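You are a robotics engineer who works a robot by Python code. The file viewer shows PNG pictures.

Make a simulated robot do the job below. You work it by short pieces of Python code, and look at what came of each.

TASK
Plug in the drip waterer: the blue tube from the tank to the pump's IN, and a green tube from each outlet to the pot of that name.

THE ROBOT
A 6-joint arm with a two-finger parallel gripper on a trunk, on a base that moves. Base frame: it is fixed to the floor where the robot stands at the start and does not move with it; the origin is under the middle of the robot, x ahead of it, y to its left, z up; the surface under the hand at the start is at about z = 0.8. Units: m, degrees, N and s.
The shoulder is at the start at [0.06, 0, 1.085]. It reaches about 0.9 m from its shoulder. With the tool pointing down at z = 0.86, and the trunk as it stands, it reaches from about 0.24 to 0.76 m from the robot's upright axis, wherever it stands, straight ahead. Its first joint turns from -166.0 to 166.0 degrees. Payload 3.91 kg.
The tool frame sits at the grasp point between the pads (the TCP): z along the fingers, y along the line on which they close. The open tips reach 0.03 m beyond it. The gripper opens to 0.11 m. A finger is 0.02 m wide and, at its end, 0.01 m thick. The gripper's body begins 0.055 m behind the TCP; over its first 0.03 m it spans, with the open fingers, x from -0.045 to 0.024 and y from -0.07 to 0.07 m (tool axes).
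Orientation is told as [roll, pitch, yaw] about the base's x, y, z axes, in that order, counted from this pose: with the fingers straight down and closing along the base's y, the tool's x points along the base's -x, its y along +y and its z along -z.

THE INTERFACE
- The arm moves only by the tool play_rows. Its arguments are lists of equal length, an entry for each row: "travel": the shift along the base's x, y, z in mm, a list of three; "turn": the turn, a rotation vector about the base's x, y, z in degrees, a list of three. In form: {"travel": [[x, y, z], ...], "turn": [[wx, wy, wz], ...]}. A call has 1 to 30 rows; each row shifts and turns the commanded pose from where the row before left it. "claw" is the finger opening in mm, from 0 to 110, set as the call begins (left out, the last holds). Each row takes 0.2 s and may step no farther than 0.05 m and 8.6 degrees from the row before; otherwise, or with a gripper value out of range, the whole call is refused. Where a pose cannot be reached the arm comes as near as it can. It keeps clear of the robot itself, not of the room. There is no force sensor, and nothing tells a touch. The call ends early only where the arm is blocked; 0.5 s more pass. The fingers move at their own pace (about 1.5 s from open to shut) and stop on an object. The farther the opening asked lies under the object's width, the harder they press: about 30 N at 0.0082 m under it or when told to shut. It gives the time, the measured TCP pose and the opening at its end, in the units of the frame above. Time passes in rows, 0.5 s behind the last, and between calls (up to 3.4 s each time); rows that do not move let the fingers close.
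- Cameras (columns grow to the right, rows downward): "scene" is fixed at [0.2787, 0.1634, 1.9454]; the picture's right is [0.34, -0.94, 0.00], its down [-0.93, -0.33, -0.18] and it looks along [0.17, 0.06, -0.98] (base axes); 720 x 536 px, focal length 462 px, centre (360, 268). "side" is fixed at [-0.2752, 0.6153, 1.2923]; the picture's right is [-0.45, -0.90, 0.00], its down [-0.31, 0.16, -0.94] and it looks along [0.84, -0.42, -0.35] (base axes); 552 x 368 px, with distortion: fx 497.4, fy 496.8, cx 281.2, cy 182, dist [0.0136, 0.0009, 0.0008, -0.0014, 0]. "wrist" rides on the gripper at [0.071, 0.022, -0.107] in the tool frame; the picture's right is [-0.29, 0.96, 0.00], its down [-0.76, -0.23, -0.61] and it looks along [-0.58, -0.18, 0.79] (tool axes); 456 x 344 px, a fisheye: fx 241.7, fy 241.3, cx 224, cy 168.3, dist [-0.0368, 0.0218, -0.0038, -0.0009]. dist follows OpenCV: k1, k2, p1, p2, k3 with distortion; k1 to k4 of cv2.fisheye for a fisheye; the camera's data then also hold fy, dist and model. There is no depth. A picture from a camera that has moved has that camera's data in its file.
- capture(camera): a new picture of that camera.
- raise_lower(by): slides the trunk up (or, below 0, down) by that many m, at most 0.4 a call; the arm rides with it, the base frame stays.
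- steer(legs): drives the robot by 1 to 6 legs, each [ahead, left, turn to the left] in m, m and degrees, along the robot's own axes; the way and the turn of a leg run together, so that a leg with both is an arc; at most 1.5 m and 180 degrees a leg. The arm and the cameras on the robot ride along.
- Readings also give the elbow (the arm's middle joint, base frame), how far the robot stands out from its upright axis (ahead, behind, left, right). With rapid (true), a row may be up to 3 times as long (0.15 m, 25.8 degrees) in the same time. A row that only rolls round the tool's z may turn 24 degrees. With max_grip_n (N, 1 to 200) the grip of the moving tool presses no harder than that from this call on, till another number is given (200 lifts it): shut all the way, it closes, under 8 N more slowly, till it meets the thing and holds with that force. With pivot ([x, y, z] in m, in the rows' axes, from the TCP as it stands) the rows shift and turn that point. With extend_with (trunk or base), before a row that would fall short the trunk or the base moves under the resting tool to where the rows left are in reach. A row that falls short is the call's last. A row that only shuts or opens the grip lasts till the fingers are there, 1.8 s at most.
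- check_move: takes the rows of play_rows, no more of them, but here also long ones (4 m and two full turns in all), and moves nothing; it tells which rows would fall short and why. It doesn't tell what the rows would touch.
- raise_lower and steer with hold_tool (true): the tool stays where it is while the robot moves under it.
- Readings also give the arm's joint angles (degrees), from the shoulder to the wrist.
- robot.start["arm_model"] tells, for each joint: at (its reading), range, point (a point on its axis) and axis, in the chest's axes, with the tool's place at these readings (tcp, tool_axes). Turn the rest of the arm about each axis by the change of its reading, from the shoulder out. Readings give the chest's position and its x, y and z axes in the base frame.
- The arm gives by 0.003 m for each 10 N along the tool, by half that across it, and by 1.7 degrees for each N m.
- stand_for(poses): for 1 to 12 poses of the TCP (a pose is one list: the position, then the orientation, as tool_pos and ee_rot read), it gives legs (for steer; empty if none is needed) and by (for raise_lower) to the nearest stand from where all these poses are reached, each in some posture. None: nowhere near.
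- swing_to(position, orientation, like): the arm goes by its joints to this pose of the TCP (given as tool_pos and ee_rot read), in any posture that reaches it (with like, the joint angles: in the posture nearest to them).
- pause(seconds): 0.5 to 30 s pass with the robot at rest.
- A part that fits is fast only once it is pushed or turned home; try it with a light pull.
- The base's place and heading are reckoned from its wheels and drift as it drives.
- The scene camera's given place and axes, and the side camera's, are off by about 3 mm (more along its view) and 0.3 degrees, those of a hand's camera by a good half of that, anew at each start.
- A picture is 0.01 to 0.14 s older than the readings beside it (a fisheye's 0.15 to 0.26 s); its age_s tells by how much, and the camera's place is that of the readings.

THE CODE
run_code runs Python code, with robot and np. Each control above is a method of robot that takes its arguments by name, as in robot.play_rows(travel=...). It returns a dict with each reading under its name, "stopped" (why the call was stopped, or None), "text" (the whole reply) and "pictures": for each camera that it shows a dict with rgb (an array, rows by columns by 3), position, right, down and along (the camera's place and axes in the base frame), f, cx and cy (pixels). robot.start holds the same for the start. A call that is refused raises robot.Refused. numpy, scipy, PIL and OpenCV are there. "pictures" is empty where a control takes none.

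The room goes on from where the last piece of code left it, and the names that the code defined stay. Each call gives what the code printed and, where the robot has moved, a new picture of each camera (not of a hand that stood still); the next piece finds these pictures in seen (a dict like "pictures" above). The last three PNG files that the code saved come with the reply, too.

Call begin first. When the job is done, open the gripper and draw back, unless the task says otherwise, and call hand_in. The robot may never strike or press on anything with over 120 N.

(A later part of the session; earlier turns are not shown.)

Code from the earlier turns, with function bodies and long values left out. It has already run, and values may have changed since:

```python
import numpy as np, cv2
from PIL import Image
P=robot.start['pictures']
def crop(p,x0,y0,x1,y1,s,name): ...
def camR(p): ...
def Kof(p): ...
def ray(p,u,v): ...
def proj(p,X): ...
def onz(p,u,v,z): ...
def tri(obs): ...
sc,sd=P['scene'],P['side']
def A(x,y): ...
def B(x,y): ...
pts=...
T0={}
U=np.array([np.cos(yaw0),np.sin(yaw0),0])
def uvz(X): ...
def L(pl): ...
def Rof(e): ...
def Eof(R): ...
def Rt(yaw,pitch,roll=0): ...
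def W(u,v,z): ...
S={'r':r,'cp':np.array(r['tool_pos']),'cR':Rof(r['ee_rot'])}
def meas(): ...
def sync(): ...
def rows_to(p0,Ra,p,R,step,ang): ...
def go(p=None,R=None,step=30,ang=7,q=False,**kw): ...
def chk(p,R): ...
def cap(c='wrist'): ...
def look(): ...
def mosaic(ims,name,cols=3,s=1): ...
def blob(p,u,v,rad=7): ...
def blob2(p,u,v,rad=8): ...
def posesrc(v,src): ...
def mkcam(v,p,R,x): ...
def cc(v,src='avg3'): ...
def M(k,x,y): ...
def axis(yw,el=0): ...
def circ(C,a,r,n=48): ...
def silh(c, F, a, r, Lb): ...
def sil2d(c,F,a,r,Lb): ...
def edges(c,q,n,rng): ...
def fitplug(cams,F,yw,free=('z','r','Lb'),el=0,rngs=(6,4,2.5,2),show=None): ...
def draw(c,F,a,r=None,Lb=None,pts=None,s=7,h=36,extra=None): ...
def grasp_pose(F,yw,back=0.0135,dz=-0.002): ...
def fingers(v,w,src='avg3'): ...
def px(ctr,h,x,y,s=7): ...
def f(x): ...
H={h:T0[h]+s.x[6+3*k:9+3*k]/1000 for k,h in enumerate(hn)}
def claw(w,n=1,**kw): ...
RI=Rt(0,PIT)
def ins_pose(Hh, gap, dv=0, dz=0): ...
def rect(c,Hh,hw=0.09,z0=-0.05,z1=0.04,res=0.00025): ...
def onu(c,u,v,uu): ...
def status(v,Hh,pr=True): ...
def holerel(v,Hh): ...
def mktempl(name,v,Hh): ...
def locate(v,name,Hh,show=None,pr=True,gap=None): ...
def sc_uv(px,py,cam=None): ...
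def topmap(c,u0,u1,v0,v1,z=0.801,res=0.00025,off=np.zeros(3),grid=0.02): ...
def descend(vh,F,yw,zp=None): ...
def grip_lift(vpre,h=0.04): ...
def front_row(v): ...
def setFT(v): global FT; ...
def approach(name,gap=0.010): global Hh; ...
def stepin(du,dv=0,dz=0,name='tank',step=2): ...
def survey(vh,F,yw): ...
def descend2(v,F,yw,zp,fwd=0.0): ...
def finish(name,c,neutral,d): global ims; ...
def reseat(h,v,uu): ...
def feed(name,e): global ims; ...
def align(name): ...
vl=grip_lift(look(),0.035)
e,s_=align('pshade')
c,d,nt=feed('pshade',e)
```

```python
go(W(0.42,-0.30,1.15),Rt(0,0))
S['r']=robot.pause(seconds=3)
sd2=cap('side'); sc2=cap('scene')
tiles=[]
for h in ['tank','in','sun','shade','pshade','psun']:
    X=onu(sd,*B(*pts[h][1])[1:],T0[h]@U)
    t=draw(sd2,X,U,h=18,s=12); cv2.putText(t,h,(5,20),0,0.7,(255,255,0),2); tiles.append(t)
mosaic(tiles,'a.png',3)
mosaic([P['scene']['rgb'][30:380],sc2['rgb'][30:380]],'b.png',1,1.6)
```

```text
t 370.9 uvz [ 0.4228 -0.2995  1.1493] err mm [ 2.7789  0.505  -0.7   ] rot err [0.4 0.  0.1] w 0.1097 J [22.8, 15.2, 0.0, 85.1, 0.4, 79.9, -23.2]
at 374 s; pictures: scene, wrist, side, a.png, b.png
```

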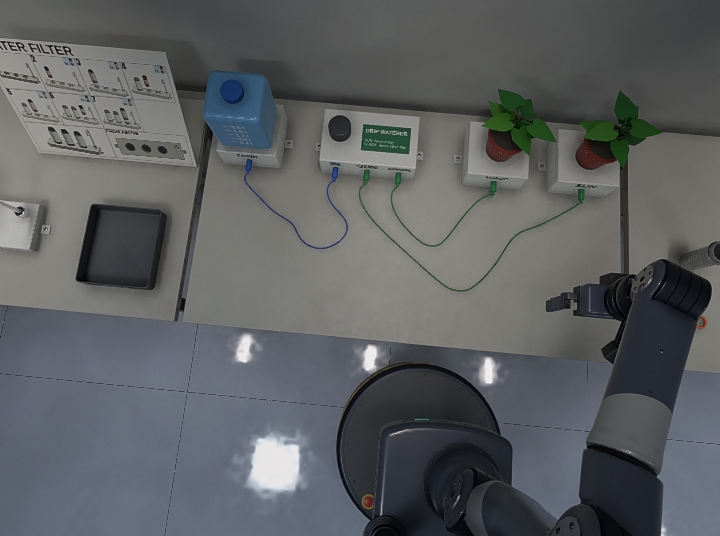

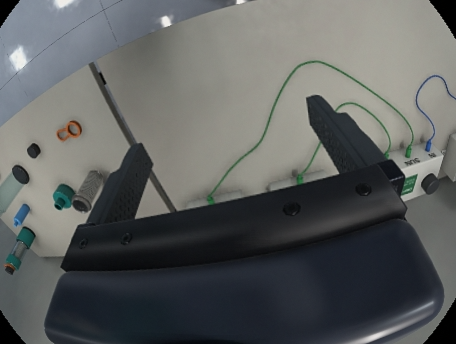

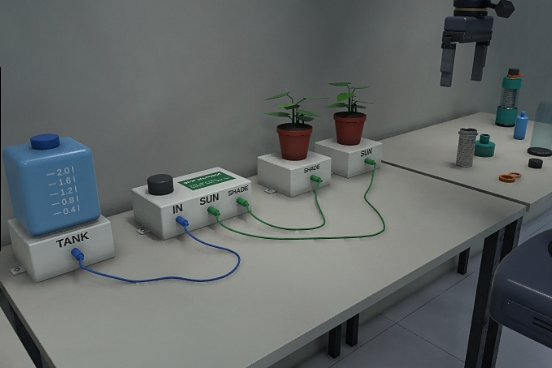

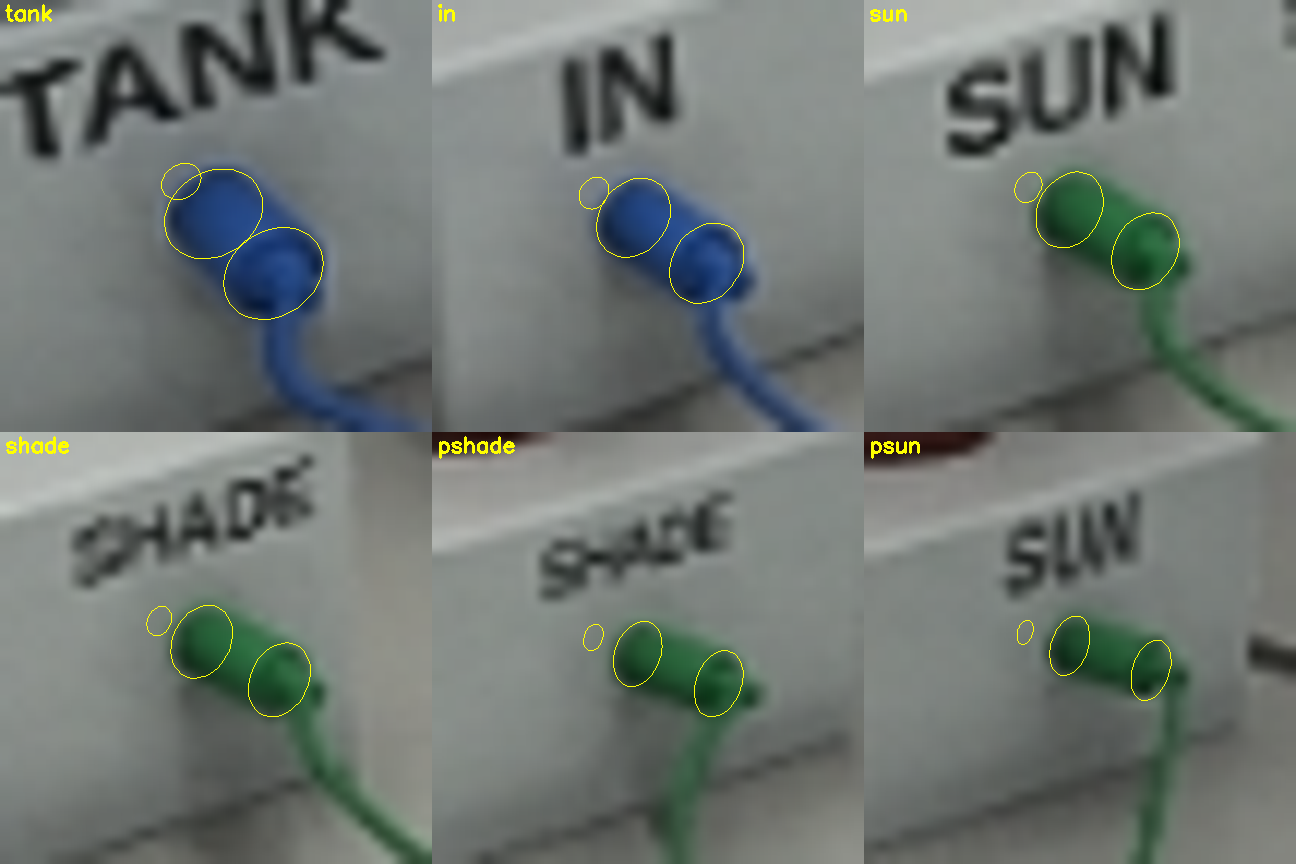

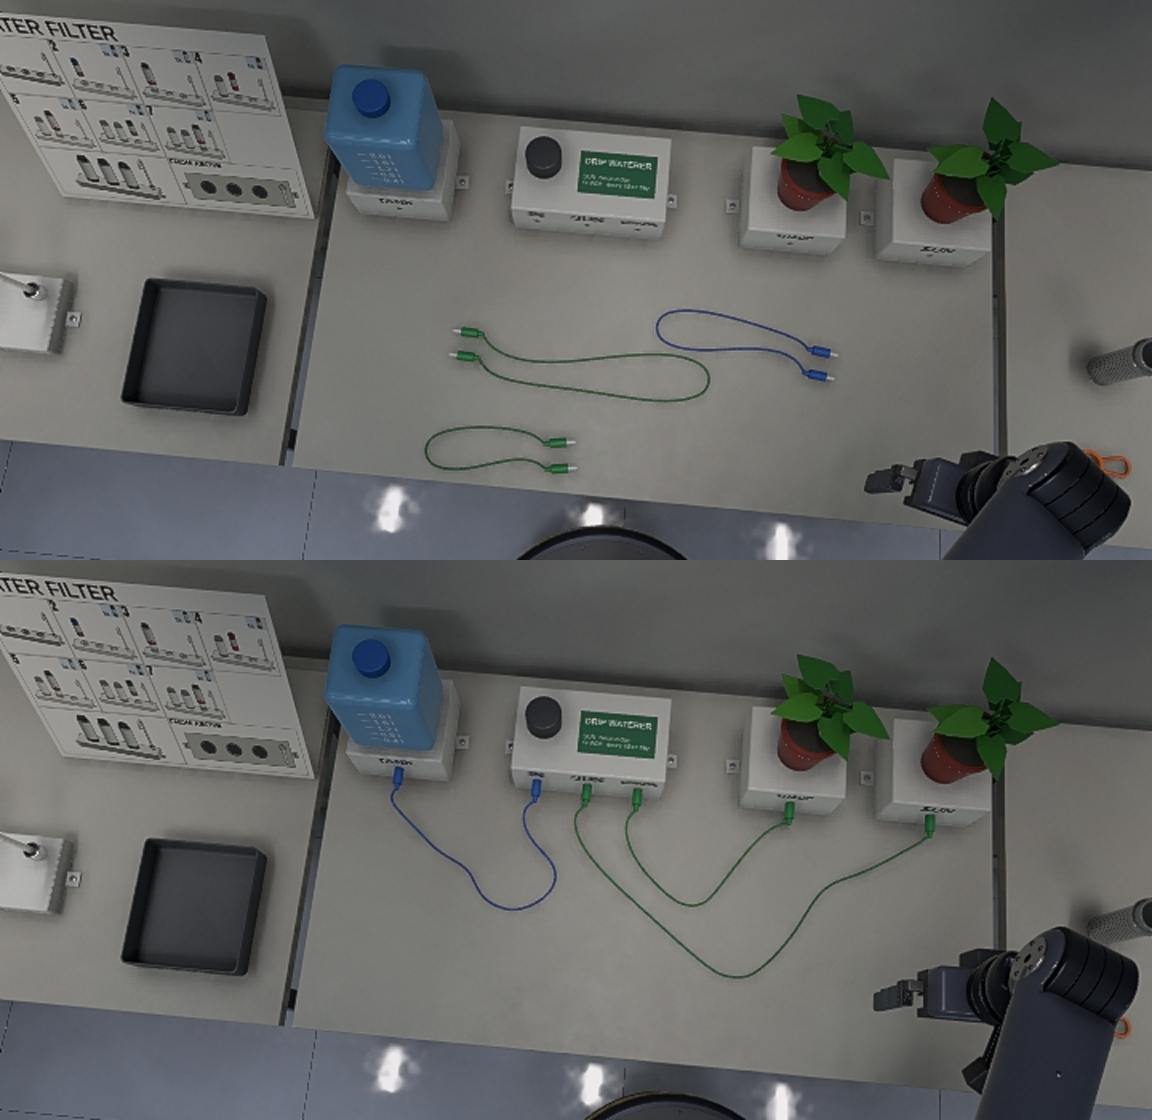

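Request:
hand_in()

```text
Handed in.
```

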